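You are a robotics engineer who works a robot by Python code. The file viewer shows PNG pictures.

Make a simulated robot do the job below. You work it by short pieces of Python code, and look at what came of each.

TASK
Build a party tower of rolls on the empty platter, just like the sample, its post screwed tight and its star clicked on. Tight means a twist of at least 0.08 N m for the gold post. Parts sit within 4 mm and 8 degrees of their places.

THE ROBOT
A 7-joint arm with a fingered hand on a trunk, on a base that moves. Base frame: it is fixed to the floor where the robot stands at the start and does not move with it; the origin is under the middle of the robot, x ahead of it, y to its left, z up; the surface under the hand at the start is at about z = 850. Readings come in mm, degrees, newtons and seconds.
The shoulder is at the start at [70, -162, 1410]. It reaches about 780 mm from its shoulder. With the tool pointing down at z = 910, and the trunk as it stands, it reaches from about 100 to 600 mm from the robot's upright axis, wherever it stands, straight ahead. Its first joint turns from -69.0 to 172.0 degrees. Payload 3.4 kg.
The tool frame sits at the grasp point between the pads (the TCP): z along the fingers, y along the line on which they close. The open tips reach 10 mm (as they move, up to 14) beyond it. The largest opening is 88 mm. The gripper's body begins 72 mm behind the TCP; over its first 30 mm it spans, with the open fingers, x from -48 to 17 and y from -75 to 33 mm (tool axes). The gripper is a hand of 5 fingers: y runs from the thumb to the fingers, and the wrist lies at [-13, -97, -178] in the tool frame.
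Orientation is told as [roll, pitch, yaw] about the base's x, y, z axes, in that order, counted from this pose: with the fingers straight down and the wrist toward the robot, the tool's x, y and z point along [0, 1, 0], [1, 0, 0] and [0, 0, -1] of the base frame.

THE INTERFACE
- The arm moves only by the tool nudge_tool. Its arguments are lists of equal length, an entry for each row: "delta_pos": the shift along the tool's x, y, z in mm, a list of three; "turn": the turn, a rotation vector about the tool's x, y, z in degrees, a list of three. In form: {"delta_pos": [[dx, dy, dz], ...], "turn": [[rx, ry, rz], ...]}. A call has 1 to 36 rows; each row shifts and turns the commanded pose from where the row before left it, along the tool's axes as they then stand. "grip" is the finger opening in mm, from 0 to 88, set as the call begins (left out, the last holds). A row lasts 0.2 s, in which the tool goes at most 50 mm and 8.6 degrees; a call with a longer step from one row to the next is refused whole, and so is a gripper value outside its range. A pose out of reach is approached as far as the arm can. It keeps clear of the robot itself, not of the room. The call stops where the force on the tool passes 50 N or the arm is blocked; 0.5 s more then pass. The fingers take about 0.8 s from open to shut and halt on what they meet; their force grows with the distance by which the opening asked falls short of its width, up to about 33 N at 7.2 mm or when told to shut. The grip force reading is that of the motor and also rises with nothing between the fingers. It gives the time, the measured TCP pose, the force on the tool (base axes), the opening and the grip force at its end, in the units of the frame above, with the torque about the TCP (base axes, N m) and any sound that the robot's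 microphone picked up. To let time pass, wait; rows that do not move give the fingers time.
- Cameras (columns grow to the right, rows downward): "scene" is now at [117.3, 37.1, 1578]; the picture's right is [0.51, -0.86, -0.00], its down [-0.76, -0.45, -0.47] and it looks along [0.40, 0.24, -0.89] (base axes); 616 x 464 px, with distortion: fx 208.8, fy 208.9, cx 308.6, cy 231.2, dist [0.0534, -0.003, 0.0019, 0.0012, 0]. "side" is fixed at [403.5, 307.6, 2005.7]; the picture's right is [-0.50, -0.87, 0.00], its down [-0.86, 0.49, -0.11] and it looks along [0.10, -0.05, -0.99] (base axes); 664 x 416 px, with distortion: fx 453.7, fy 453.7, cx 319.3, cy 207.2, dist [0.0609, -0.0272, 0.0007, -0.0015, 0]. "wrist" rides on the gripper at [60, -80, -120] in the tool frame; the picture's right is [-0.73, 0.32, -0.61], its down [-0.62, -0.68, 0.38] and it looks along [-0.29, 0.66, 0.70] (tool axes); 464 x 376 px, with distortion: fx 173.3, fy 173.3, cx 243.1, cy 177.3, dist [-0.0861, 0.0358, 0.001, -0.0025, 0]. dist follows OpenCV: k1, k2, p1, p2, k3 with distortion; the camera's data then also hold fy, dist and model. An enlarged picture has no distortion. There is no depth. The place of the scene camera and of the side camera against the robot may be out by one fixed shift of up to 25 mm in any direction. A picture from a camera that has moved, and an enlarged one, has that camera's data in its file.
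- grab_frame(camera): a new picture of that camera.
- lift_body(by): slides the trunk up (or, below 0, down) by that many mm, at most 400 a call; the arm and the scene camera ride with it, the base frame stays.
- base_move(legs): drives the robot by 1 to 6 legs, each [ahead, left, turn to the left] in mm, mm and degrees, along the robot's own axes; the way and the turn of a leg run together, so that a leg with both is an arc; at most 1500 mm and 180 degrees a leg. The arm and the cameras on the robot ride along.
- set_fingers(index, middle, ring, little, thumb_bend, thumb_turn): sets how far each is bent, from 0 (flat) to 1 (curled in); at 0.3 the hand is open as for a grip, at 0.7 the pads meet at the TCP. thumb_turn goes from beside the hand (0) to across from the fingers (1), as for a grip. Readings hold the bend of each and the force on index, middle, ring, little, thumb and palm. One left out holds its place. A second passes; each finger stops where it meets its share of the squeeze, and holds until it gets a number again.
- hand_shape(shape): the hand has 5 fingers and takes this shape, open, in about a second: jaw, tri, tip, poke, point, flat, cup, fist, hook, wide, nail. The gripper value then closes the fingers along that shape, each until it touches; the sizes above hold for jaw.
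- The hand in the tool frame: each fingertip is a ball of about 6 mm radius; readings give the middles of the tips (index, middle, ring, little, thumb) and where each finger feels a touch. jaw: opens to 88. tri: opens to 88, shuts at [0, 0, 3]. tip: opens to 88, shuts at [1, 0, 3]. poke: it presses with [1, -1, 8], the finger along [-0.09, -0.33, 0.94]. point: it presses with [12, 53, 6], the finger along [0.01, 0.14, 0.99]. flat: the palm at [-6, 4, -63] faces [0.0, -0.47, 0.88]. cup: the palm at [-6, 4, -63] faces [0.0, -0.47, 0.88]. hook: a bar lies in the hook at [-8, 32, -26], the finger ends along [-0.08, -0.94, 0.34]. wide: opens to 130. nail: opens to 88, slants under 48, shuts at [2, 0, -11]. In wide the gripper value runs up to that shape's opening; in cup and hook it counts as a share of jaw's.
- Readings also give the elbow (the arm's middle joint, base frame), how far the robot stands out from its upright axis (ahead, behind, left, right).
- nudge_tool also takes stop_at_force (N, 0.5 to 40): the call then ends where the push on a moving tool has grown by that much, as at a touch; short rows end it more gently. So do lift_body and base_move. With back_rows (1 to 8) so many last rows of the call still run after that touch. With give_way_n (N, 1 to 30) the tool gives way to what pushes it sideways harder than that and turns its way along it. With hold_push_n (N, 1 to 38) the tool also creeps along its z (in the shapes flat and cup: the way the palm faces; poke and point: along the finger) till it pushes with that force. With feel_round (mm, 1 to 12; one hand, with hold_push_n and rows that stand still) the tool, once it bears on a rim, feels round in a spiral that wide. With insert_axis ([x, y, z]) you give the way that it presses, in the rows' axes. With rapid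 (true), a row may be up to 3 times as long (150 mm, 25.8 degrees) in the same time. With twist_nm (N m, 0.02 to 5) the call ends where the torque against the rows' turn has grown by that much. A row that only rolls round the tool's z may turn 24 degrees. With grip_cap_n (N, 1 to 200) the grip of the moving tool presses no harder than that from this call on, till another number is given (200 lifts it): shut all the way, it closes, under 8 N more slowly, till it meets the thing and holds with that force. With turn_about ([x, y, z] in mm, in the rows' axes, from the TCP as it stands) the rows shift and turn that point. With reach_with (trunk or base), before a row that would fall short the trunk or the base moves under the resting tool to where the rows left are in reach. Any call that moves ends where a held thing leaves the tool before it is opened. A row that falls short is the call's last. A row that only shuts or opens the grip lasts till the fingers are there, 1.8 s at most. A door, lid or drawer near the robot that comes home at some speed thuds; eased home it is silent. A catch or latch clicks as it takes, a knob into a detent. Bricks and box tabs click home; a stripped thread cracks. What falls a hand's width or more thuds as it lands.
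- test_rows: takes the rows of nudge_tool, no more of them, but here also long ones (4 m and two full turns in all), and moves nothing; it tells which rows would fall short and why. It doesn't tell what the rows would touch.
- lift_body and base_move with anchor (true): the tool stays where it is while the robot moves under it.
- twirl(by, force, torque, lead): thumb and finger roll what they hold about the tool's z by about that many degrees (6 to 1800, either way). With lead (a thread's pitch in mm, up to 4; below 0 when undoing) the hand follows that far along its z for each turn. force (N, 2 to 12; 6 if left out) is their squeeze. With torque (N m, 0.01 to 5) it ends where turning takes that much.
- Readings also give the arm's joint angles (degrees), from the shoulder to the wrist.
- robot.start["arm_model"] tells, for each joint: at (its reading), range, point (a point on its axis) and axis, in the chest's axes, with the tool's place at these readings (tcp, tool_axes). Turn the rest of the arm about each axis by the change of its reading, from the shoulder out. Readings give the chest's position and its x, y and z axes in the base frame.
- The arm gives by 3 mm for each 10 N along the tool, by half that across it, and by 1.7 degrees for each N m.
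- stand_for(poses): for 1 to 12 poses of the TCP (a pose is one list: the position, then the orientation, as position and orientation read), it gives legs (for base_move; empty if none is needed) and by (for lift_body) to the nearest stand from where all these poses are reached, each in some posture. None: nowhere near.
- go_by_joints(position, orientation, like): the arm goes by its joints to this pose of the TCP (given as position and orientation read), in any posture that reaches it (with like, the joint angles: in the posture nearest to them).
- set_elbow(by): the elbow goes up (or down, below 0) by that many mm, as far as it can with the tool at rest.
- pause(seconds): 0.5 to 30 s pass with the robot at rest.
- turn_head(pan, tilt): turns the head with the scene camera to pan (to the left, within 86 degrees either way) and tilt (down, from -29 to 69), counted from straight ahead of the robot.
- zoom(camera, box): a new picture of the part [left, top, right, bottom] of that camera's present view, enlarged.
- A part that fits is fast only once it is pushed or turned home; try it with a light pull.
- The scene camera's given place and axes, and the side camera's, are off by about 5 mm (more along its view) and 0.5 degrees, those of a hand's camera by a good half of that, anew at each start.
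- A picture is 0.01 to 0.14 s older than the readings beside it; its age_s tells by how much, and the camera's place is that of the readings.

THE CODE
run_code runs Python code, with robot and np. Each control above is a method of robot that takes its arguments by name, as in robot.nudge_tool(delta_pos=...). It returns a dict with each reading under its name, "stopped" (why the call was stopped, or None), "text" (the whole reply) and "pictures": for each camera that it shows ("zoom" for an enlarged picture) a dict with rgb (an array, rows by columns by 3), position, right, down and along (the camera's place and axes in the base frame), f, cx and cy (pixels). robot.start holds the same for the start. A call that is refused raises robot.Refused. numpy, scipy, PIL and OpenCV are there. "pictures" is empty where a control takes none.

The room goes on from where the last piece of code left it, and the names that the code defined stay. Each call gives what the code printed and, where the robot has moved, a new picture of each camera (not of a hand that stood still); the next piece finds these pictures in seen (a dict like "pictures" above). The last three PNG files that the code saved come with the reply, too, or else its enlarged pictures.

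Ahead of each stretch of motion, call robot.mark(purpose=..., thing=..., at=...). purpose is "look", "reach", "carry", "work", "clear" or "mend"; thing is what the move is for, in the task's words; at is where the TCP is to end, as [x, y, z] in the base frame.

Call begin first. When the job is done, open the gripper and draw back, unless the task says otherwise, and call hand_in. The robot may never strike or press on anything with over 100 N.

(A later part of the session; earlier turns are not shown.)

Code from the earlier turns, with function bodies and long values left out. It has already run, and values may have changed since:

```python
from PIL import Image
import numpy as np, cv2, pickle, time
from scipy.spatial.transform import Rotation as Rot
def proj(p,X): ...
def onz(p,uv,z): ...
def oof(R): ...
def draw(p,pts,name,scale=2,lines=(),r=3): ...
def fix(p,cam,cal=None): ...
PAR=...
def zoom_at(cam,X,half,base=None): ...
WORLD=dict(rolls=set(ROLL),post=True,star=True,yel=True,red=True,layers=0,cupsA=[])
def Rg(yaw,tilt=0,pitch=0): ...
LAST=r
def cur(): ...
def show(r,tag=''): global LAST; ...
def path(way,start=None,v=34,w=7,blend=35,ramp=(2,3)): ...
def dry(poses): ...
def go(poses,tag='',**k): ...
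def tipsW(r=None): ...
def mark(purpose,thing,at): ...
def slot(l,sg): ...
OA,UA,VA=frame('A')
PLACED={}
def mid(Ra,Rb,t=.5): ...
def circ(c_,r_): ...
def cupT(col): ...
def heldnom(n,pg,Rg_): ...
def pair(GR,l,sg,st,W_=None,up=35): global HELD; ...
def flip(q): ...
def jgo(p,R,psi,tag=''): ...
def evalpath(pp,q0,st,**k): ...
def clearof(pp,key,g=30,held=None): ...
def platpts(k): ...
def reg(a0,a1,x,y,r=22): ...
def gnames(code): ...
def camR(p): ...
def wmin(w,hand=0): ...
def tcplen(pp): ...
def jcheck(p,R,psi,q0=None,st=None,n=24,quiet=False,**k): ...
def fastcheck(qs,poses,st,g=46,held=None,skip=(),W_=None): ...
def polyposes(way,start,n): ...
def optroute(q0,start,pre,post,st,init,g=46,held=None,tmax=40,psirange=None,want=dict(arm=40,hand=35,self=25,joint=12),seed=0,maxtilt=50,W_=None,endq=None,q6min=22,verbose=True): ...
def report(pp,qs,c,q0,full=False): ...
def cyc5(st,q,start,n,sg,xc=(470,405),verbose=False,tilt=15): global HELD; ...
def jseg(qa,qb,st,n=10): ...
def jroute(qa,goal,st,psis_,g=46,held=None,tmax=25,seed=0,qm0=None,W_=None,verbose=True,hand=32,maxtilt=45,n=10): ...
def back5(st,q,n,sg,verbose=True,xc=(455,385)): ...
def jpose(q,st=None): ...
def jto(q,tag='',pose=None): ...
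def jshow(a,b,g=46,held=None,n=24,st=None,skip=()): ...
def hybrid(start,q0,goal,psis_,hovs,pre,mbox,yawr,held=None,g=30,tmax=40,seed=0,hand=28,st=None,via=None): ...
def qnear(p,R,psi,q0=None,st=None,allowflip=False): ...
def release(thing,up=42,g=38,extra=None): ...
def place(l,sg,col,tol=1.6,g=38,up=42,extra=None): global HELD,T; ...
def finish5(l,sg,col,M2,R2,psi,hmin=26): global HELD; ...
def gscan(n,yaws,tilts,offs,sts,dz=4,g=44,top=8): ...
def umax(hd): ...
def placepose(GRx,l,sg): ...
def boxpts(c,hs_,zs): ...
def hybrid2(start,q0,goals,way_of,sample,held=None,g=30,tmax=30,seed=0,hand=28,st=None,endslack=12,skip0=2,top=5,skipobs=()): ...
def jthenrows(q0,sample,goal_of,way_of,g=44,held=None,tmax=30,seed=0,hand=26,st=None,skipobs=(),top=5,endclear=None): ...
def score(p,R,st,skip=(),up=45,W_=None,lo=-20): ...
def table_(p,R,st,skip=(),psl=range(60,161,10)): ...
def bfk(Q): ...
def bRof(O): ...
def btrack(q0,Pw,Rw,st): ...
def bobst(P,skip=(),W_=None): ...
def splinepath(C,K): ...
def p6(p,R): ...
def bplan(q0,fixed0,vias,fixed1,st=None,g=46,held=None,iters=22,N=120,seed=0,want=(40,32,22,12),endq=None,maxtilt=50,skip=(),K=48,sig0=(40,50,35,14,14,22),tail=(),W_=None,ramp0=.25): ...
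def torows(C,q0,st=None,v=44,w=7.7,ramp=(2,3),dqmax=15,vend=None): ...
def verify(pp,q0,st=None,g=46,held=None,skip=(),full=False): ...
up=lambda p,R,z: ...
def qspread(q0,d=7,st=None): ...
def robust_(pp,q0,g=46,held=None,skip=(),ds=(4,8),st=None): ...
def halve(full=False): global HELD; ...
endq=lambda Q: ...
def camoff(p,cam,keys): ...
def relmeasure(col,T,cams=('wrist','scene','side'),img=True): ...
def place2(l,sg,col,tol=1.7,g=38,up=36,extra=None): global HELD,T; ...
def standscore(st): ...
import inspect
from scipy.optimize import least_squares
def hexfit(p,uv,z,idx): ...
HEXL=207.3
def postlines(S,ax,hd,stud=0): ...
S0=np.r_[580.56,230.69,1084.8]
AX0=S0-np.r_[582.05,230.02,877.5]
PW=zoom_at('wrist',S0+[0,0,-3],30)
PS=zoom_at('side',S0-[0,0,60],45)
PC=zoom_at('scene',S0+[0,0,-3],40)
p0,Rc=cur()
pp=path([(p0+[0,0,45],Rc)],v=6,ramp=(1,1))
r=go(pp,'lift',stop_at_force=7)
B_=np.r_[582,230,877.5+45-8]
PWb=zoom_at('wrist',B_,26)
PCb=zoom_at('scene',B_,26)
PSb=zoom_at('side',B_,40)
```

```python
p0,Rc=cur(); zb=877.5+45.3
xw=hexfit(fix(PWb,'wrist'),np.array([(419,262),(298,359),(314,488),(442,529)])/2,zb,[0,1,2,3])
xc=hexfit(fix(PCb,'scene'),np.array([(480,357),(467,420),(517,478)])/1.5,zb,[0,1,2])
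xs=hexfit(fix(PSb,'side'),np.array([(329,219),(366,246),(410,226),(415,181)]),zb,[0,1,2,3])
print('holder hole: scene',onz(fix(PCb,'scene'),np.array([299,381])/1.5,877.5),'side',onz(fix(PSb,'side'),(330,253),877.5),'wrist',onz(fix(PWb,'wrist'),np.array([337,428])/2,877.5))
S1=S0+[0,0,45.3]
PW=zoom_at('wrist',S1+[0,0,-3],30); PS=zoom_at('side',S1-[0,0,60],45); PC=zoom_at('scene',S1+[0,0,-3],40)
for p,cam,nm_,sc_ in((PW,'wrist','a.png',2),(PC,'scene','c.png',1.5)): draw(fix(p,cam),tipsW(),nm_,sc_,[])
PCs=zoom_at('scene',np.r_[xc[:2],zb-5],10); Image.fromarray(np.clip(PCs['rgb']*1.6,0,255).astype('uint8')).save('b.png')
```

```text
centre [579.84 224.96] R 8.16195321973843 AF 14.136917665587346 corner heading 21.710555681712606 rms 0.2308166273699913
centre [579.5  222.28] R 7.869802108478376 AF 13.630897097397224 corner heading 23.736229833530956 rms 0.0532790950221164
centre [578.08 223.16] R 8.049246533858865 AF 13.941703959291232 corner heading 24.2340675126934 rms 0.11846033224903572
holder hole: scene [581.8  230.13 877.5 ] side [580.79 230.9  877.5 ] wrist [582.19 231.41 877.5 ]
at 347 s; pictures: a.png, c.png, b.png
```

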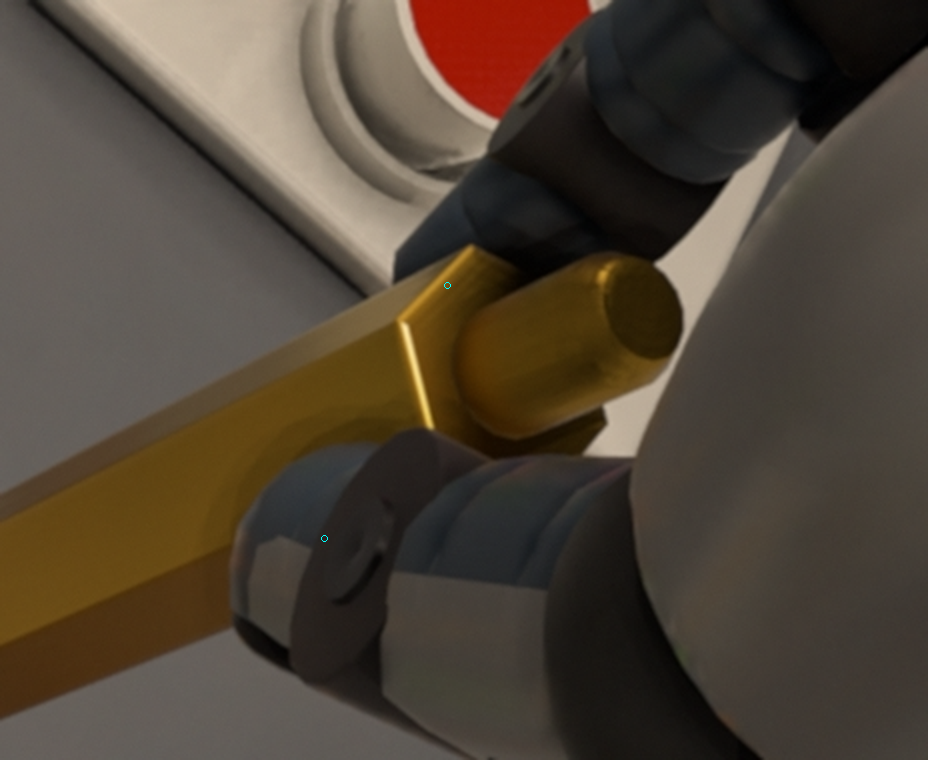

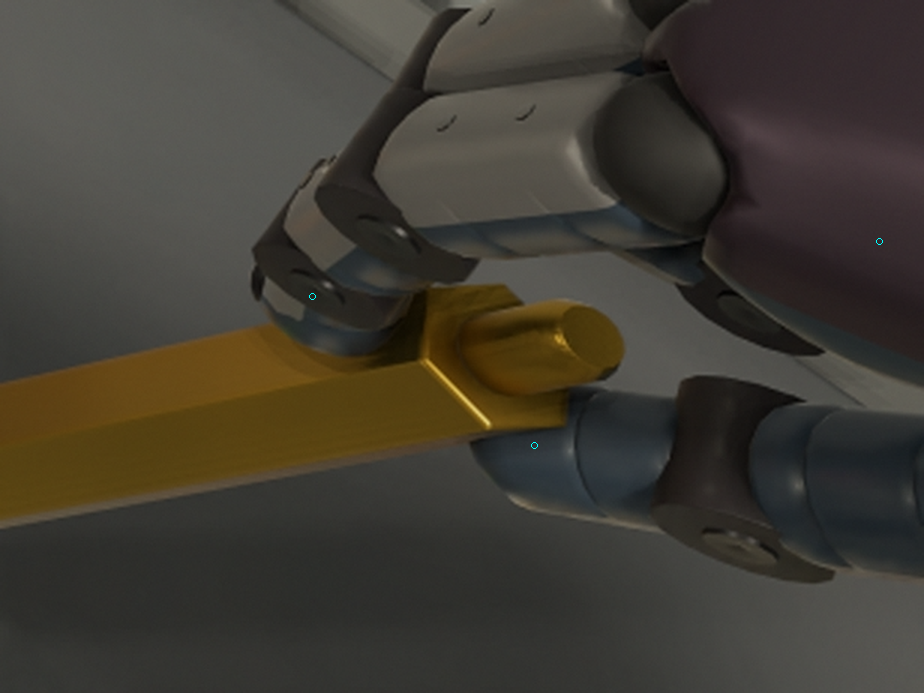

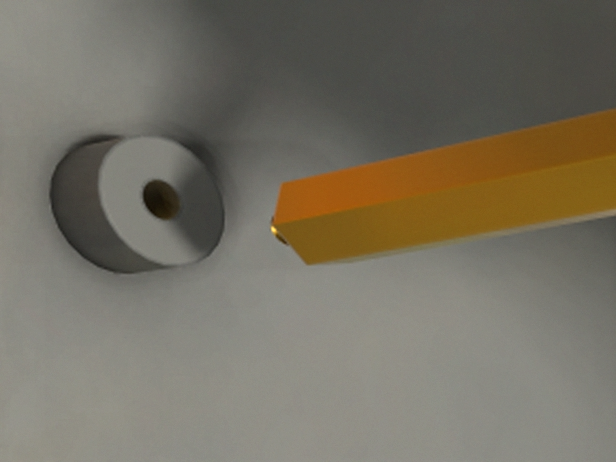

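```python
zt=1084.8+45.3
tw=hexfit(fix(PW,'wrist'),np.array([(472,244),(400,320),(430,428),(606,421)])/2,zt,[0,1,2,4])
tc=hexfit(fix(PC,'scene'),np.array([(504,286),(428,289),(424,360),(488,428),(566,427)])/1.5,zt,[0,1,2,3,4])
# stud length
Bc=np.r_[xc[:2],zb]; Ls=[]
draw(fix(PCb,'scene'),[],'a.png',1.5,[circ(Bc-[0,0,L_],2.6) if 'circ' in globals() and len(inspect.signature(circ).parameters)>=2 else [] for L_ in (8,10,12,14)])
ax_s=np.r_[tc[:2]-(xc[:2]-[1.24,-.56]),HEXL]; ax_w=np.r_[tw[:2]-(xw[:2]-[1.4,.6]),HEXL]
print('axis scene',ax_s,'wrist',ax_w)
p0,Rc=cur(); axw=(ax_s+ax_w)/2; axw/=np.linalg.norm(axw)
PA=Rc.T@axw; PSH=Rc.T@(np.r_[(tw[:2]+tc[:2])/2,zt]-p0); print('axis in tool',PA,'shoulder in tool',PSH)
print('raw wrist: top',Rc.T@(np.r_[tw[:2],zt]-p0),'bottom',Rc.T@(np.r_[xw[:2],zb]-p0))
```

```text
centre [580.74 229.71] R 7.5644390228469796 AF 13.101992718327638 corner heading 21.75562715768382 rms 0.48296687983672043
centre [579.95 228.07] R 7.830999339015119 AF 13.563688729212481 corner heading 23.831614189743163 rms 0.2037856506741803
axis scene [  1.69   5.22 207.3 ] wrist [  2.3    5.34 207.3 ]
axis in tool [-0.01  0.02 -1.  ] shoulder in tool [-0.03 -0.65 -5.9 ]
raw wrist: top [-0.57  0.09 -5.9 ] bottom [  1.17  -3.69 201.41]
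at 347 s; pictures: a.png
```

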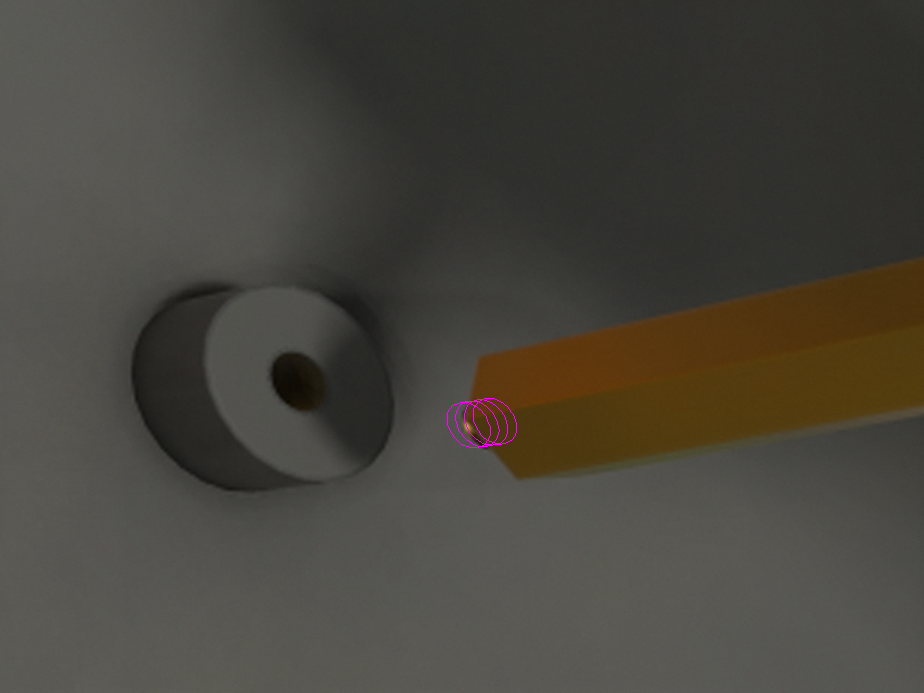

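```python
STUD=11.
def plumb(PA,yaw):
    R=Rg(yaw); a=R@PA; v_=np.cross(a,[0,0,1.]); return Rot.from_rotvec(v_/np.linalg.norm(v_)*np.arcsin(np.linalg.norm(v_))).as_matrix()@R
RP=plumb(PA,100.3); print(oof(RP),RP@PA)
PTIP=PSH-PA*(HEXL+STUD); print(PTIP)
def tcpfor(tip,R): return np.array(tip,float)-R@PTIP
ZTOP=slot(8,1)[2]+12.6; print(ZTOP)
HP=np.array([np.r_[PSH-PA*t_,8.1] for t_ in np.linspace(0,HEXL+4,22)])
WORLD['post']=False
q0=np.array(LAST['joint angles'])
ph=tcpfor(np.r_[OA[:2],ZTOP+12],RP)
pp=path([(np.r_[588,310,1240],mid(Rc,RP)),(np.r_[600,440,1322],RP),(ph+[0,0,22],RP),(ph,RP)],v=28,blend=45,ramp=(3,4))
qs,c=verify(pp,q0,None,14,HP,('table','post'),True); robust_(pp,q0,14,HP,('table','post')); dry(pp)
```

```text
[ -0.8   -1.14 100.31] [0. 0. 1.]
[  3.03  -4.98 212.34]
1071.4075818541392
19 rows len 415 arm 76 wallB 17 hand 18 s8- 18 self 76 joint 4 dq 5 q6 54 qend [ 74.  26. -60.  94.  87. -76. -18.]
0 [ 581.  233. 1130.] [ -0.   0. 100.] [ 32.  79. -54. 109. 109. -54. -67.] 154 wallB 52 star 131
1 [ 581.  241. 1141.] [ -0.   0. 100.] [ 34.  79. -53. 110. 108. -55. -64.] 152 wallB 57 star 132
2 [ 582.  253. 1158.] [ -0.   0. 100.] [ 36.  78. -52. 112. 107. -57. -60.] 149 wallB 68 star 132
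3 [ 584.  268. 1180.] [ -0.  -0. 100.] [ 40.  77. -51. 114. 106. -60. -55.] 145 wallB 88 star 134
4 [ 585.  284. 1202.] [ -0.  -0. 100.] [ 44.  75. -50. 116. 105. -64. -50.] 142 wallB 111 star 135
5 [ 587.  301. 1224.] [ -0.  -0. 100.] [ 47.  72. -49. 116. 104. -67. -45.] 137 wallB 135 star 134
6 [ 589.  320. 1243.] [ -0.  -1. 100.] [ 51.  68. -49. 117. 103. -70. -40.] 133 wallB 134 wallB 131
7 [ 591.  341. 1260.] [ -0.  -1. 100.] [ 55.  64. -49. 116. 102. -73. -35.] 127 wallB 129 wallB 128
8 [ 593.  364. 1274.] [ -1.  -1. 100.] [ 60.  60. -50. 116. 101. -74. -31.] 122 wallB 123 wallB 124
9 [ 595.  387. 1289.] [ -1.  -1. 100.] [ 64.  56. -52. 114. 100. -76. -27.] 116 wallB 116 s8- 119
10 [ 597.  411. 1303.] [ -1.  -1. 100.] [ 68.  52. -54. 112.  99. -77. -24.] 110 wallB 97 s8- 114
11 [ 599.  435. 1314.] [ -1.  -1. 100.] [ 72.  47. -56. 110.  98. -77. -21.] 104 wallB 78 s8- 108
12 [ 601.  462. 1319.] [ -1.  -1. 100.] [ 74.  43. -58. 107.  96. -77. -20.] 98 wallB 59 s8- 102
13 [ 603.  489. 1320.] [ -1.  -1. 100.] [ 75.  38. -59. 103.  94. -77. -18.] 92 wallB 43 s8- 95
14 [ 605.  516. 1319.] [ -1.  -1. 100.] [ 76.  33. -60. 100.  92. -77. -18.] 86 wallB 34 s8- 87
15 [ 606.  538. 1315.] [ -1.  -1. 100.] [ 76.  29. -60.  96.  90. -77. -17.] 81 wallB 30 s8- 81
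16 [ 607.  553. 1311.] [ -1.  -1. 100.] [ 76.  26. -61.  94.  89. -76. -18.] 77 wallB 30 s8- 77
17 [ 608.  556. 1301.] [ -1.  -1. 100.] [ 74.  26. -61.  93.  87. -76. -18.] 76 wallB 22 s8- 76
18 [ 608.  556. 1296.] [ -1.  -1. 100.] [ 74.  26. -60.  94.  87. -76. -18.] 77 wallB 18 s8- 76
  psi-4 19 rows len 415 arm 76 wallB 17 hand 18 s8- 18 self 74 joint 2 dq 6 q6 57 qend [ 72.  25. -57.  94.  85. -78. -19.]
  psi+4 19 rows len 415 arm 76 wallB 17 hand 18 s8- 18 self 80 joint 10 dq 5 q6 50 qend [ 81.  29. -72.  94.  94. -67. -18.]
  psi-8 19 rows len 415 arm 76 wallB 17 hand 18 s8- 18 self 73 joint 1 dq 7 q6 60 qend [ 71.  24. -56.  94.  84. -79. -19.]
  psi+8 19 rows len 415 arm 76 wallB 17 hand 18 s8- 18 self 82 joint 21 dq 5 q6 47 qend [ 92.  31. -89.  94. 104. -56. -20.]
every row is in reach
at 347 s; pictures: scene, wrist, side
```

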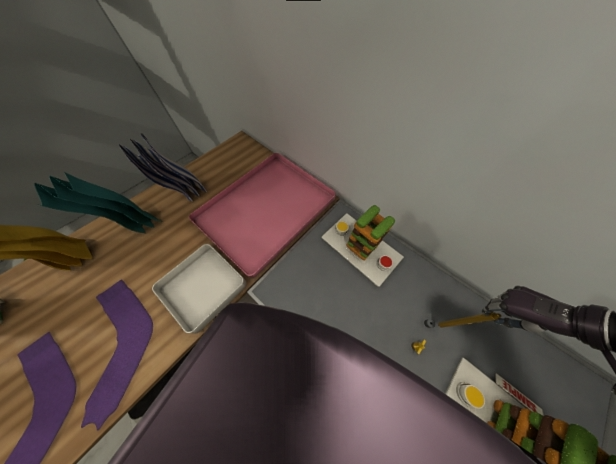

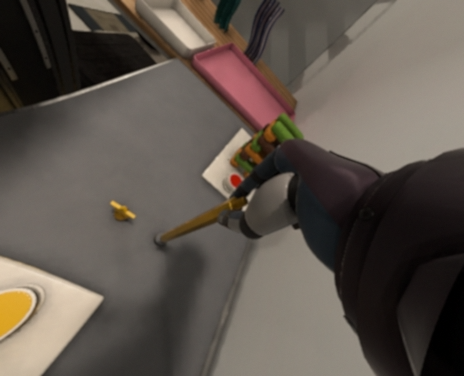

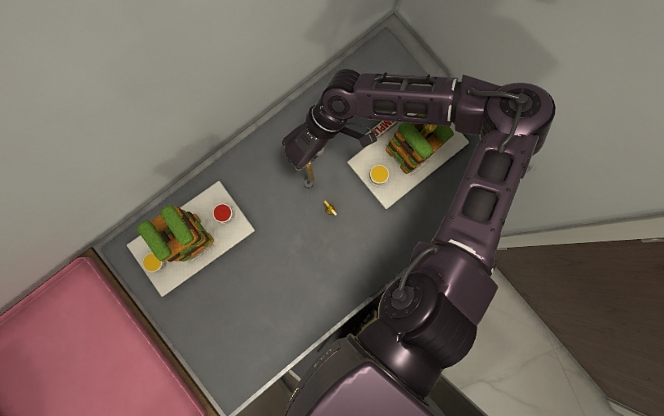

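```python
cands={}
for nm_,w_ in dict(a=[(np.r_[582,250,1260],mid(Rc,RP)),(np.r_[596,400,1325],RP)],b=[(np.r_[560,270,1250],mid(Rc,RP)),(np.r_[580,420,1325],RP)],c=[(np.r_[605,280,1250],mid(Rc,RP)),(np.r_[615,420,1325],RP)],d=[(np.r_[588,340,1200],mid(Rc,RP)),(np.r_[600,450,1322],RP)],e=[(np.r_[581,232,1310],RP),(np.r_[596,400,1322],RP)]).items():
    pp_=path(w_+[(ph+[0,0,22],RP),(ph,RP)],v=28,blend=45,ramp=(3,4)); print(nm_,end=' '); verify(pp_,q0,None,14,HP,('table','post')); cands[nm_]=pp_
print(robot.start['arm_model'])
```

```text
a 21 rows len 456 arm 76 wallB 19 hand 18 s8- 20 self 75 joint 3 dq 6 q6 54 qend [ 73.  26. -59.  94.  86. -77. -18.]
b 20 rows len 441 arm 76 wallB 18 hand 18 s8- 19 self 76 joint 3 dq 6 q6 54 qend [ 73.  26. -60.  94.  86. -76. -18.]
c 20 rows len 434 arm 76 wallB 18 hand 18 s8- 19 self 76 joint 3 dq 5 q6 54 qend [ 73.  26. -60.  94.  86. -76. -18.]
d 19 rows len 406 arm 76 wallB 17 hand 18 s8- 18 self 76 joint 4 dq 6 q6 54 qend [ 74.  26. -61.  94.  87. -75. -18.]
e 22 rows len 502 arm 76 wallB 20 hand 18 s8- 21 self 74 joint 2 dq 7 q6 54 qend [ 72.  25. -57.  94.  85. -78. -19.]
{'at': [12.84, 17.74, -21.53, 108.29, 6.32, -79.32, 25.79], 'range': [[-66.0, 170.0], [-23.0, 147.0], [-147.0, 147.0], [2.0, 144.0], [-164.0, 164.0], [-81.0, 81.0], [-172.0, 172.0]], 'point': [[69.5, -93.3, 0.1], [69.5, -159.9, 0.2], [89.1, -188.2, -85.8], [161.6, -244.4, -283.7], [244.0, -213.8, -275.9], [389.2, -137.8, -207.7], [422.3, -137.9, -251.6]], 'axis': [[0.0, -1.0, 0.0013], [-0.9749, -0.0003, -0.2227], [0.2121, -0.3059, -0.9282], [0.2947, -0.8855, 0.3591], [0.8181, 0.428, 0.384], [0.3473, -0.9, 0.2633], [0.602, -0.0013, -0.7985]], 'slides': [False, False, False, False, False, False, False], 'tcp': [486.2, -125.5, -385.5], 'tool_axes': [[0.0001, 1.0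, -0.0015], [1.0, -0.0001, 0.0003], [0.0003, -0.0015, -1.0]]}
at 347 s; pictures: none, as the robot has not moved
```

```python
mark('carry','gold post',ph)
r=go(pp,'over tower'); print(r['fingertips'],r['torque'])
def postpics():
    global PWb,PCb,PSb,PW,PC,PS
    p0,Rc=cur(); S=p0+Rc@PSH; B=p0+Rc@(PSH-PA*HEXL)
    PWb=zoom_at('wrist',B-[0,0,12],40); PCb=zoom_at('scene',B-[0,0,12],40); PSb=zoom_at('side',B-[0,0,12],45)
    PW=zoom_at('wrist',S,30); PC=zoom_at('scene',S,35); PS=zoom_at('side',S-[0,0,40],45)
    L=postlines(S,Rc@PA,24,STUD)
    for p,cam,nm_,sc_ in((PWb,'wrist','a.png',2),(PCb,'scene','b.png',1.5),(PSb,'side','c.png',1.5)): draw(fix(p,cam),[],nm_,sc_,[L[1],L[-1]])
postpics()
```

```text
over tower t 351.6 p [606.5, 555.4, 1297.0] o [-0.6, -1.6, 100.4] F [-0.5, 0.4, -1.5] gap 7.9 gf 11.5 ff [11.2, 0.0, 0.0, 0.0, 11.0, 0.0] | q [81.6, 29.5, -72.6, 94.5, 94.4, -66.7, -18.0] psi 78.0 stand [ 148.2  357.9   20.5 1447.4]  
   extra {'touch': [[4.4, 6.1, 4.2], None, None, None, [3.1, -8.1, 3.3]], "joints allow a turn about the tool's z of": [160.0, -50.0]}
[[4.3, 9.3, 3.5], [-7.1, -2.3, -49.4], [-21.0, -2.6, -54.7], [-30.7, -5.3, -60.5], [3.9, -12.4, 2.9]] [0.0, 0.01, 0.0]
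at 352 s; pictures: scene, wrist, side, a.png, b.png, c.png
```

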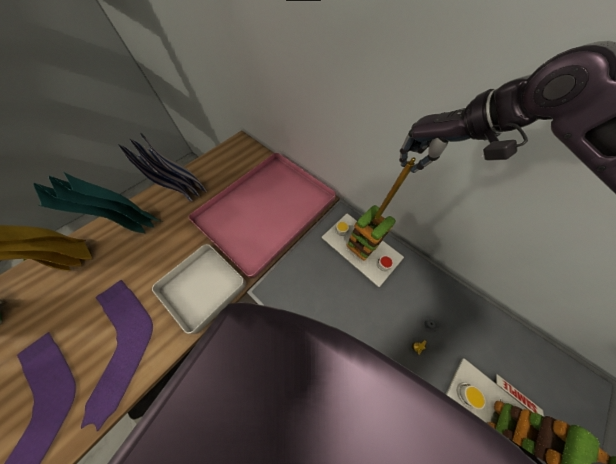

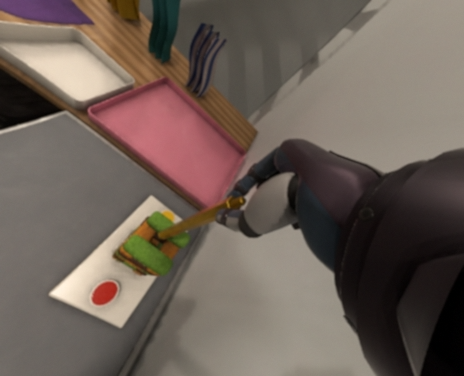

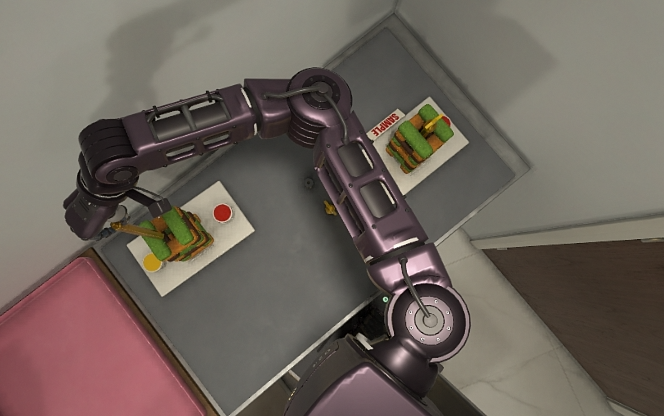

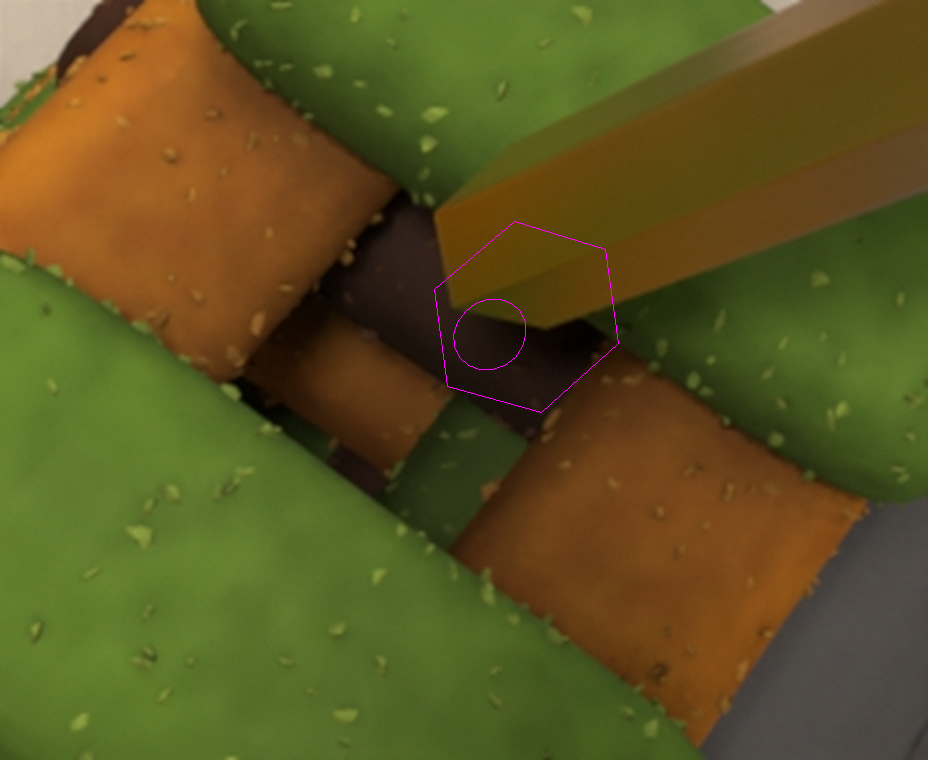

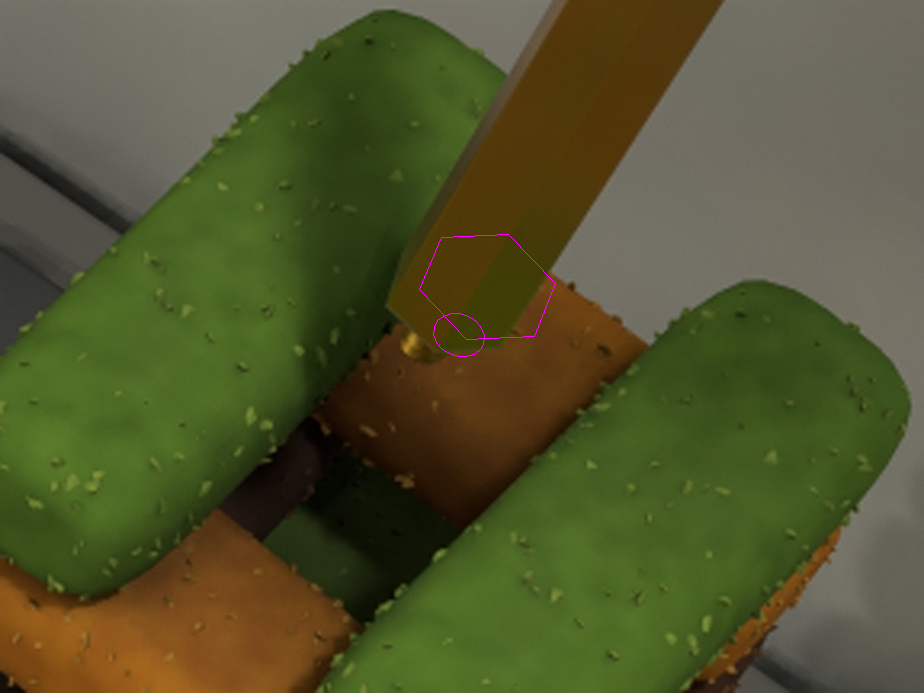

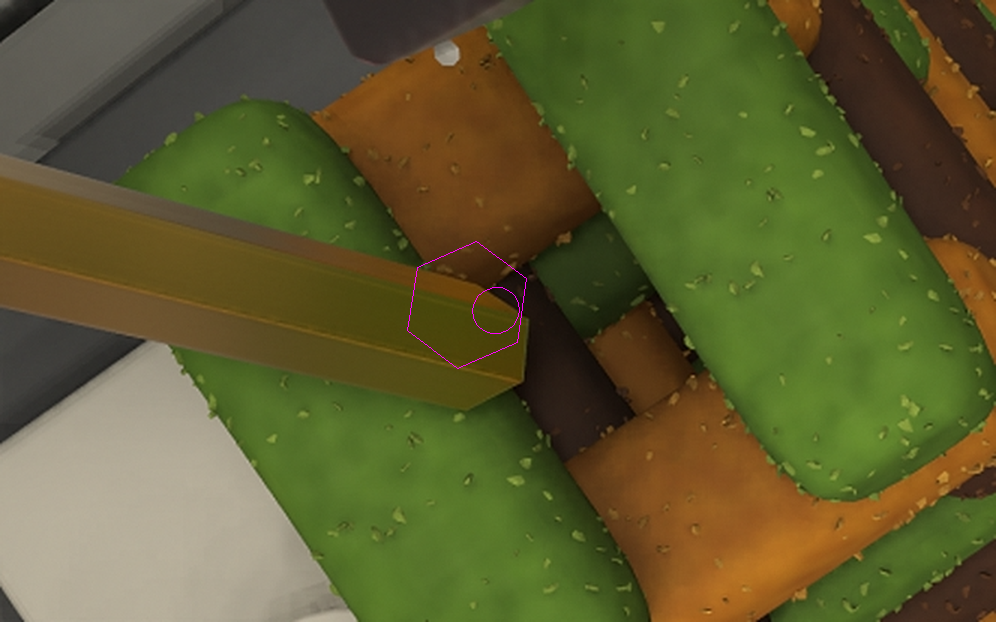

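```python
p0,Rc=cur(); S=p0+Rc@PSH; L=postlines(S,Rc@PA,24,STUD)
for p,cam,nm_,sc_ in((PW,'wrist','a.png',2),(PC,'scene','b.png',1.5),(PS,'side','c.png',1.5)):
    q_=dict(fix(p,cam)); q_['rgb']=np.clip(p['rgb']*1.4,0,255).astype('uint8'); draw(q_,tipsW(),nm_,sc_,[L[0],L[-2]])
```

```text
at 352 s; pictures: a.png, b.png, c.png
```

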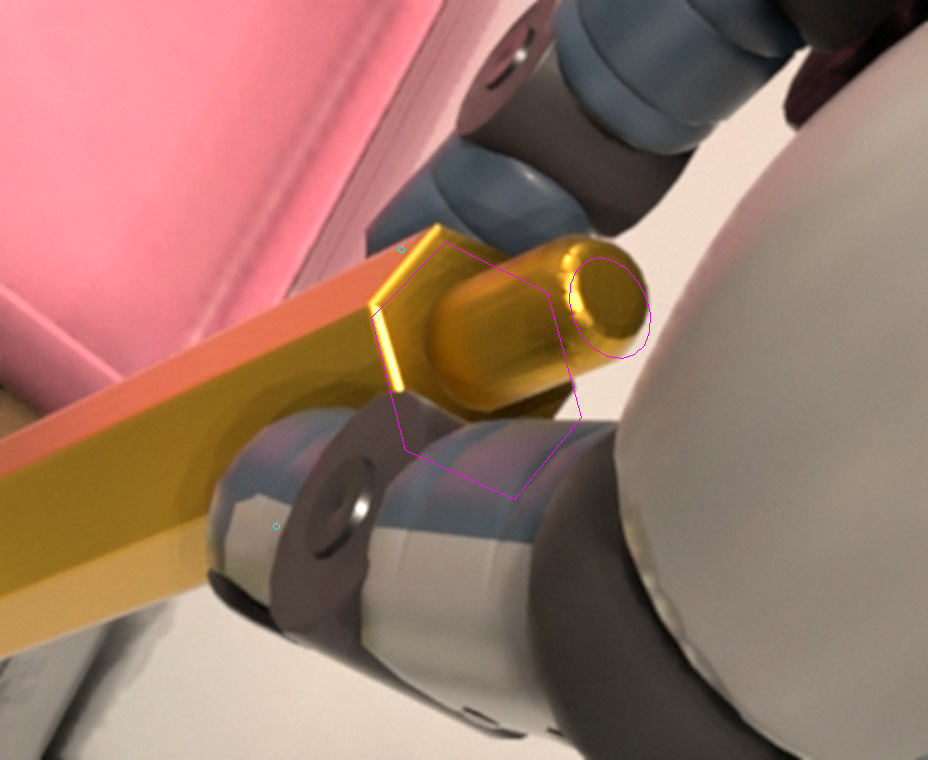

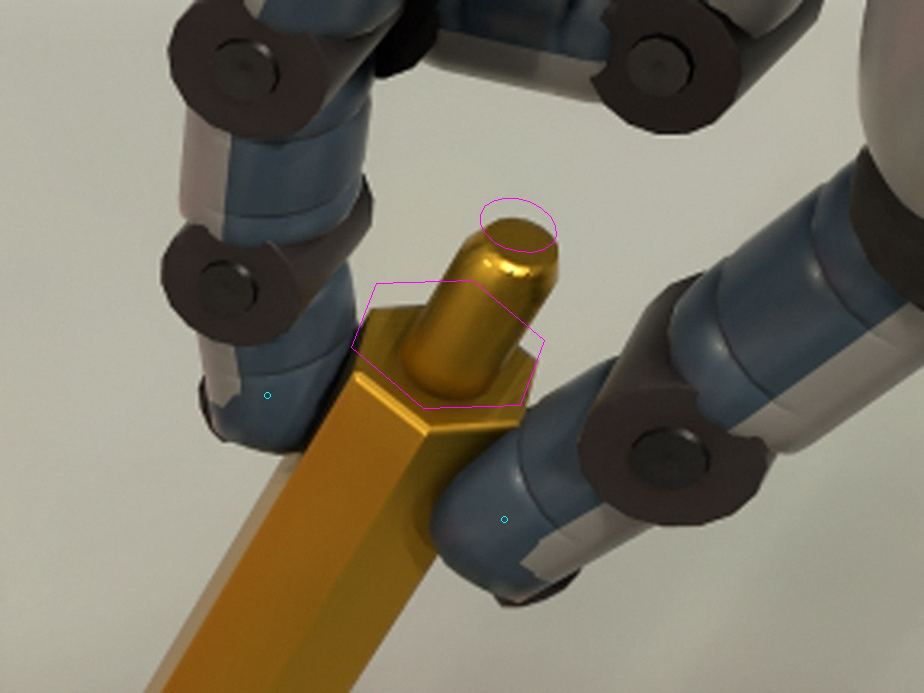

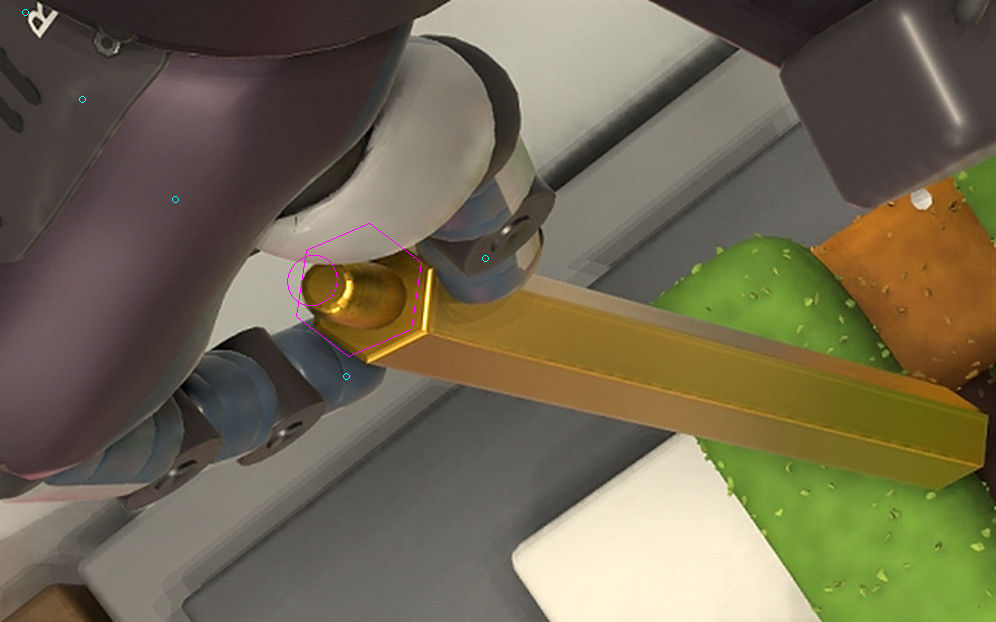

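```python
p0,Rc=cur(); print('cam in tool',Rc.T@(np.array(PW['position'])-p0),np.round(camR(PW)@Rc,4))
keys=[k for k in PLACED if int(k[1])>=6]
OFF={}
for cam in('wrist','scene','side'):
    p=zoom_at(cam,np.r_[OA[:2],1045],80); OFF[cam]=camoff(p,cam,keys); print(cam,OFF[cam])
def postfit(obs,x0,fixz=None):
    """obs: list of (p(fixed),offset,level('t'/'b'),uv list); corners matched to nearest; returns shoulder,bottom,heading"""
    def pts(x):
        ax=np.r_[x[0]-x[3],x[1]-x[4],HEXL]; L=postlines(x[:3],ax,x[5]); return {'t':L[0][:6],'b':L[1][:6]}
    def fun(x,det=False):
        P_=pts(x); out=[]
        for p,o,lv,uv in obs:
            c=P_[lv].mean(0); Q_=c+(P_[lv]-c)*(.96 if lv=='t' else 1)+o; q=proj(p,Q_); d=(q.mean(0)-np.mean(uv,0))
            sc=np.linalg.norm(c-p['position'])/p['f']
            M=np.linalg.norm(q[:,None]-np.array(uv)[None],axis=2); out.append(((q[M.argmin(0)]-uv)*sc).ravel())
        if det: return out
        return np.concatenate(out+([[3*(x[2]-fixz)]] if fixz else []))
    s_=least_squares(fun,x0); x=s_.x
    for (p,o,lv,uv),r_ in zip(obs,fun(x,True)): print('   ',lv,np.round(p['position']),np.round(r_.reshape(-1,2).mean(0),2),round(float(np.abs(r_).max()),2))
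    return x
UVt={'wrist':np.array([(437,223),(370,304),(575,385)])/2,'scene':np.array([(372,309),(354,374),(427,433),(523,424),(538,363)])/1.5,'side':np.array([(436,268),(430,335),(368,363),(313,322)])/1.5}
UVb={'wrist':np.array([(512,144),(434,211),(451,305),(546,329)])/2,'scene':np.array([(386,303),(444,355),(402,255)])/1.5,'side':np.array([(478,283),(528,320),(523,381),(466,409)])/1.5}
PTs={'wrist':PW,'scene':PC,'side':PS}; PBs={'wrist':PWb,'scene':PCb,'side':PSb}
for cam in UVt:
    print(cam); a_=hexfit(fix(PTs[cam],cam),UVt[cam],1302.9,{'wrist':[0,1,4],'scene':[0,1,2,3,4],'side':[0,1,2,3]}[cam]); b_=hexfit(fix(PBs[cam],cam),UVb[cam],1095.6,{'wrist':[0,1,2,3],'scene':[1,2,0],'side':[0,1,2,3]}[cam])
    if cam=='wrist': print('   tool',Rc.T@(np.r_[a_[:2],1302.9]-p0),Rc.T@(np.r_[b_[:2],1095.6]-p0))
obs=[(fix(PTs[c],c),OFF[c][0] if c=='wrist' and False else np.zeros(3),'t',UVt[c]) for c in ('scene','side')]+[(fix(PBs[c],c),OFF[c][0],'b',UVb[c]) for c in UVb]
xf=postfit(obs,[605,555.5,1302.5,603,559,24]); print(xf,OA)
```

```text
cam in tool [  57.9   -77.46 -119.62] [[-0.73  0.32 -0.61]
 [-0.62 -0.68  0.38]
 [-0.29  0.66  0.7 ]]
wrist (array([ 1.65,  2.68, -1.55]), 0.32)
scene (array([-0.38,  0.02,  0.6 ]), 0.38)
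side (array([ 0.44, -0.16, -0.47]), 0.29)
wrist
centre [605.58 555.62] R 7.833097741111413 AF 13.56732326825797 corner heading 27.52422839490717 rms 0.09165089055169559
centre [600.79 560.8 ] R 8.06146608830913 AF 13.962868848444947 corner heading 25.931784906687426 rms 0.06564496715759809
   tool [ 0.8   0.55 -5.9 ] [  6.75   0.72 201.44]
scene
centre [604.38 553.  ] R 7.84759125346777 AF 13.592426768039308 corner heading 26.63579300757597 rms 0.21300856607672686
centre [601.48 557.51] R 8.087234036372823 AF 14.00750024369806 corner heading 31.037554154885072 rms 0.49583968467960066
side
centre [604.92 553.13] R 8.084671630154903 AF 14.00306202593899 corner heading 24.998711646028767 rms 0.21959753258840492
centre [600.55 558.06] R 7.917097708517993 AF 13.712815479640296 corner heading 26.610220122213818 rms 0.1313648379591759
    t [ 239.  436. 1619.] [ 0.25 -0.43] 0.57
    t [ 400.  308. 2020.] [0.29 0.38] 0.9
    b [ 567.  464. 1418.] [0.16 0.93] 1.08
    b [ 239.  436. 1619.] [-1.44 -0.37] 2.31
    b [ 400.  308. 2020.] [0.39 0.08] 0.62
[ 604.13  552.92 1303.58  599.83  557.94   26.83] [607.64 555.49 870.18]
at 352 s; pictures: 1173_zoom.png, 1175_zoom.png, 1177_zoom.png
```

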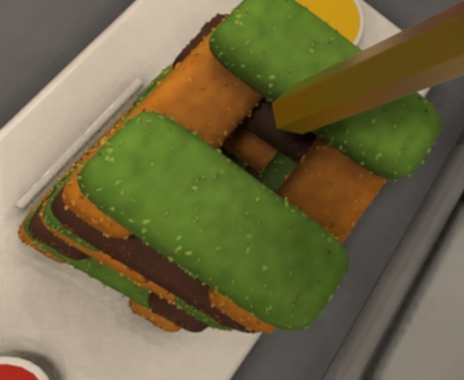

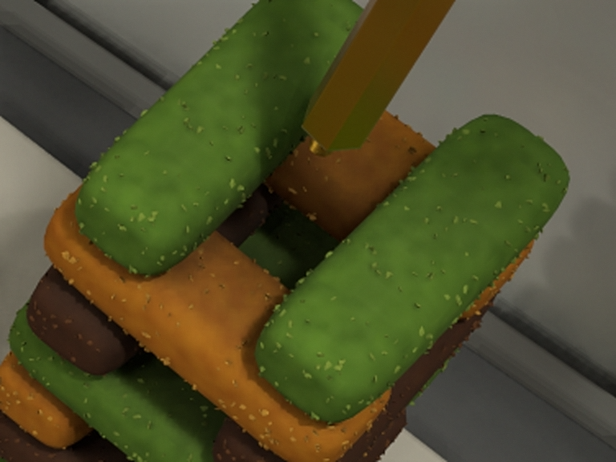

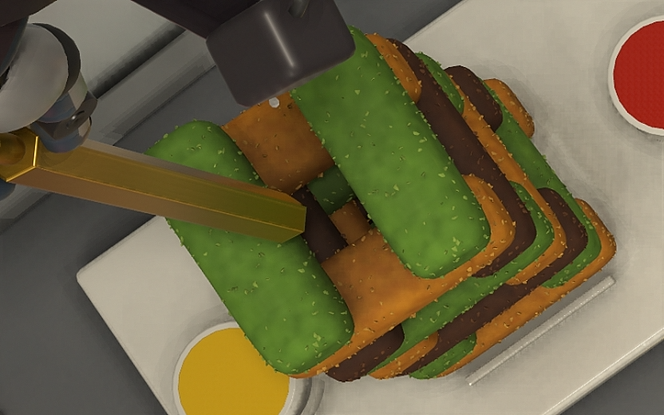

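```python
BOXB=[140,218,186,255]; BOXT=[208,180,262,224]
def wz(box): return robot.zoom(camera='wrist',box=box)['pictures']['zoom']
seq=[]
for i in range(3):
    a_,b_=wz(BOXB),wz(BOXT); p0,Rc=cur(); seq.append((a_,b_)); print(np.round(Rc.T@(np.array(a_['position'])-p0),1))
    if i<2: r=show(robot.pause(seconds=0.8),'pause'); print(r['fingertips'])
Image.fromarray(np.vstack([np.hstack([s_[0]['rgb'] for s_ in seq]),np.hstack([s_[1]['rgb'] for s_ in seq])])).save('a.png')
print(seq[0][0]['rgb'].shape,seq[0][1]['rgb'].shape)
```

```text
[  57.9  -77.5 -119.6]
pause t 352.4 p [606.6, 555.3, 1296.9] o [-0.5, -1.6, 100.4] F [-0.4, 1.0, -1.5] gap 7.9 gf 12.2 ff [11.2, 0.0, 0.0, 0.0, 11.2, 0.0] | q [81.6, 29.5, -72.6, 94.4, 94.4, -66.7, -18.0] psi 78.0 stand [ 148.2  357.9   20.5 1447.4]  
   extra {'mean force': [-0.05, 0.3, -1.06], 'touch': [[3.9, 5.1, 3.5], None, None, None, [2.4, -8.0, 3.0]]}
[[4.3, 9.3, 3.5], [-7.1, -2.3, -49.4], [-21.0, -2.6, -54.7], [-30.7, -5.3, -60.5], [3.9, -12.4, 2.9]]
[  58.   -77.4 -119.5]
pause t 353.2 p [606.6, 555.3, 1296.9] o [-0.5, -1.6, 100.4] F [-0.4, 0.3, -0.7] gap 7.9 gf 12.2 ff [11.2, 0.1, 0.0, 0.0, 11.2, 0.0] | q [81.6, 29.5, -72.6, 94.4, 94.4, -66.7, -18.0] psi 78.0 stand [ 148.2  357.9   20.5 1447.4]  
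   extra {'mean force': [0.09, 0.0, -1.28], 'touch': [[3.8, 6.1, 3.3], None, None, None, [2.9, -8.2, 2.9]]}
[[4.3, 9.3, 3.5], [-7.1, -2.3, -49.4], [-21.0, -2.6, -54.7], [-30.7, -5.3, -60.5], [3.9, -12.4, 2.9]]
[  58.   -77.4 -119.5]
(380, 464, 3) (380, 464, 3)
at 353 s; pictures: scene, wrist, side, a.png
```

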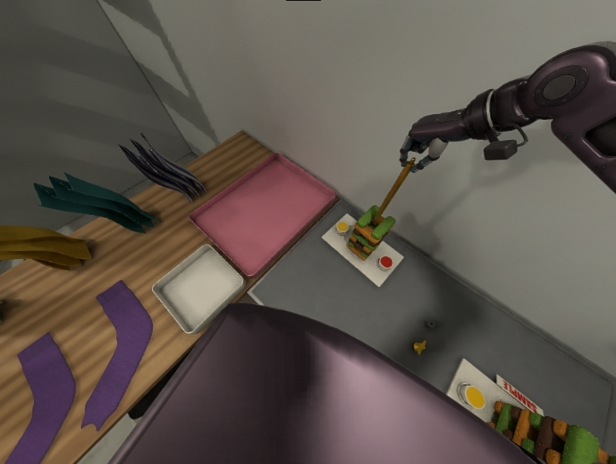

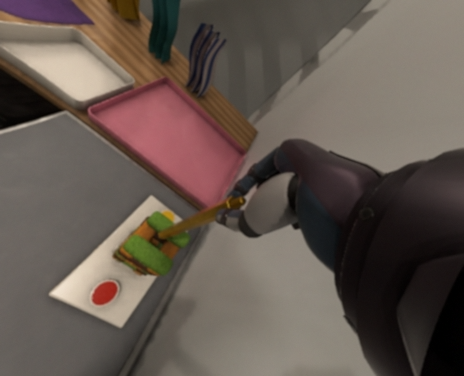

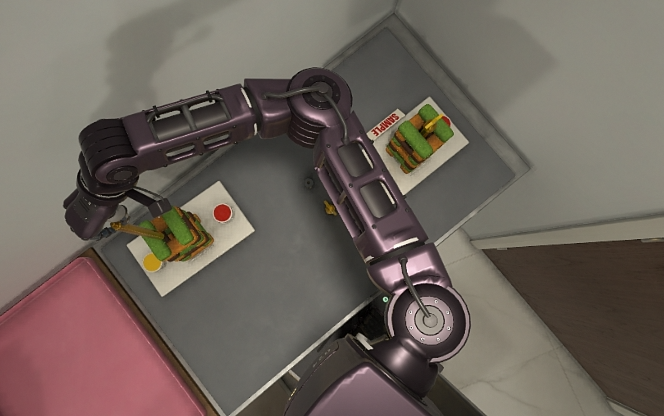

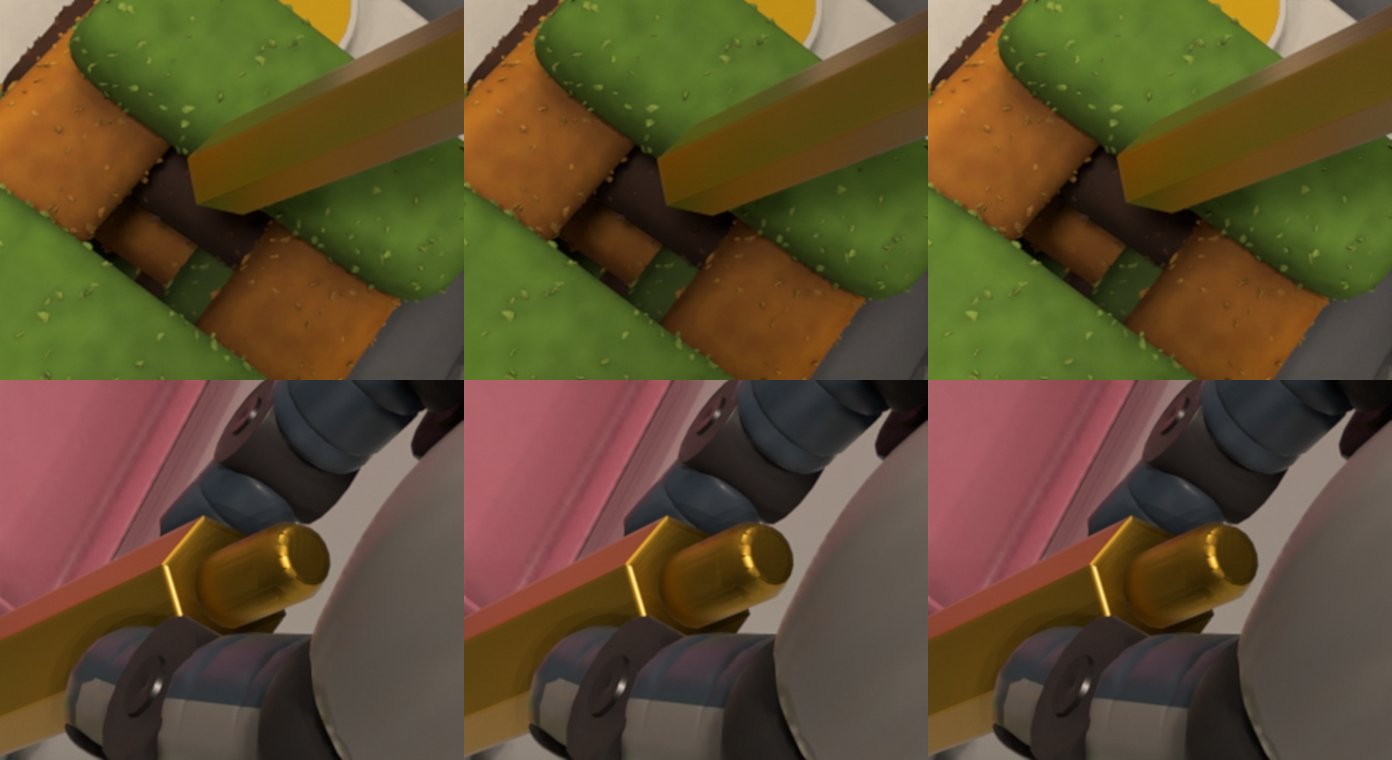

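```python
def ispic(v): return isinstance(v,dict) and 'rgb' in v and 'position' in v
found=[]
def scan(name,v,d=0):
    if ispic(v): found.append((name,v)); return
    if d<2:
        if isinstance(v,dict):
            for k,x in list(v.items()): scan(name+'[%r]'%k,x,d+1)
        elif isinstance(v,(list,tuple)) and len(v)<60:
            for k,x in enumerate(v): scan(name+'[%d]'%k,x,d+1)
for k,v in list(globals().items()):
    if k not in('found',): scan(k,v)
SK=OA+[0,0,15.8]; ids=set()
for nm_,p in found:
    if id(p['rgb']) in ids: continue
    ids.add(id(p['rgb']))
    try:
        uv=proj(p,SK)[0]; hh,ww=p['rgb'].shape[:2]; d_=(SK-np.array(p['position']))@np.array(p['along'])
        if 0<uv[0]<ww and 0<uv[1]<hh and d_>0: print(nm_,np.round(p['position']),round(p['f']/d_,2),np.round(uv))
    except Exception as ex: pass
print({k:round(float(v),2) for k,v in PAR.items()})
```

```text
seen['scene'] [ 245.  435. 1614.] 0.26 [363. 245.]
seen['wrist'] [ 563.  465. 1414.] 0.4 [141. 253.]
seen['side'] [ 404.  308. 2006.] 0.41 [190. 236.]
p [ 404.  308. 2006.] 2.56 [468. 217.]
z3['pictures']['zoom'] [ 404.  308. 2006.] 1.25 [315. 202.]
g1_ [ 117.   37. 1578.] 0.33 [332.  41.]
pa [ 404.  308. 2006.] 1.61 [327. 196.]
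sideF [ 401.  300. 2004.] 0.41 [185. 238.]
s['pictures']['scene'] [ 117.   37. 1578.] 0.22 [264. 167.]
vs[0][1] [ 404.  308. 2006.] 3.38 [377. 278.]
vs[1][1] [ 290.  385. 1616.] 4.2 [107. 365.]
vs[2][1] [ 488.  433. 1058.] 2.39 [ 5. 67.]
_[0][1] [ 404.  308. 2006.] 2.73 [414. 278.]
_[1][1] [ 559.  500. 1236.] 1.28 [232.  99.]
_[2][1] [ 245.  435. 1615.] 3.59 [ 21. 452.]
q [ 207.  429. 1621.] 1.2 [266. 225.]
G['G']['f2'] [ 123.  137. 1578.] 1.53 [302. 174.]
G['G']['ps_'] [ 404.  308. 2006.] 0.41 [190. 236.]
G['G']['wh'] [ 537.  511. 1253.] 1.31 [171. 248.]
G['G']['wi'] [ 537.  511. 1253.] 1.21 [264. 129.]
G['G']['sh'] [ 404.  308. 2006.] 3.19 [533. 224.]
G['G']['wj'] [ 508.  510. 1039.] 2.05 [391. 214.]
G['G']['wm'] [ 559.  442. 1045.] 2.28 [293. 281.]
G['G']['pw'] [ 519.  497. 1076.] 0.92 [172. 243.]
G['G']['pc_'] [ 290.  385. 1615.] 2.0 [326. 197.]
G['G']['WT1'] [418. 104. 986.] 1.39 [152. 238.]
G['G']['PWb'] [ 563.  465. 1414.] 3.92 [ 35. 309.]
G['G']['PSb'] [ 404.  308. 2006.] 4.34 [627. 230.]
G['G']['a_'] [ 563.  465. 1414.] 3.85 [  9. 356.]
vs0[0][1] [ 508.  510. 1039.] 2.18 [244. 121.]
vs0[1][1] [ 404.  308. 2006.] 3.13 [294. 120.]
vs0[2][1] [ 264.  440. 1616.] 3.76 [390. 176.]
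seq[0][0] [ 563.  465. 1414.] 3.85 [  9. 357.]
seq[1][0] [ 563.  465. 1414.] 3.85 [  9. 356.]
{'Ax': 607.64, 'Ay': 555.49, 'Ah': 6.11, 'Bx': 522.99, 'By': -33.02, 'Bh': 8.84, 'z0': 870.18, 'a': 138.77, 'b': 78.65, 'ring': 102.17, 'hring': 8.46, 'rib': 49.49, 'ribl': 34.51, 'hrib': 4.66, 'hsock': 15.76, 'hdip': 32.53, 'px': 580.64, 'py': 230.78, 'pz': 1097.46, 'psh': 1084.79, 'phz': 877.47, 'zdip': 892.66, 'zr': 871.77}
at 353 s; pictures: none, as the robot has not moved
```

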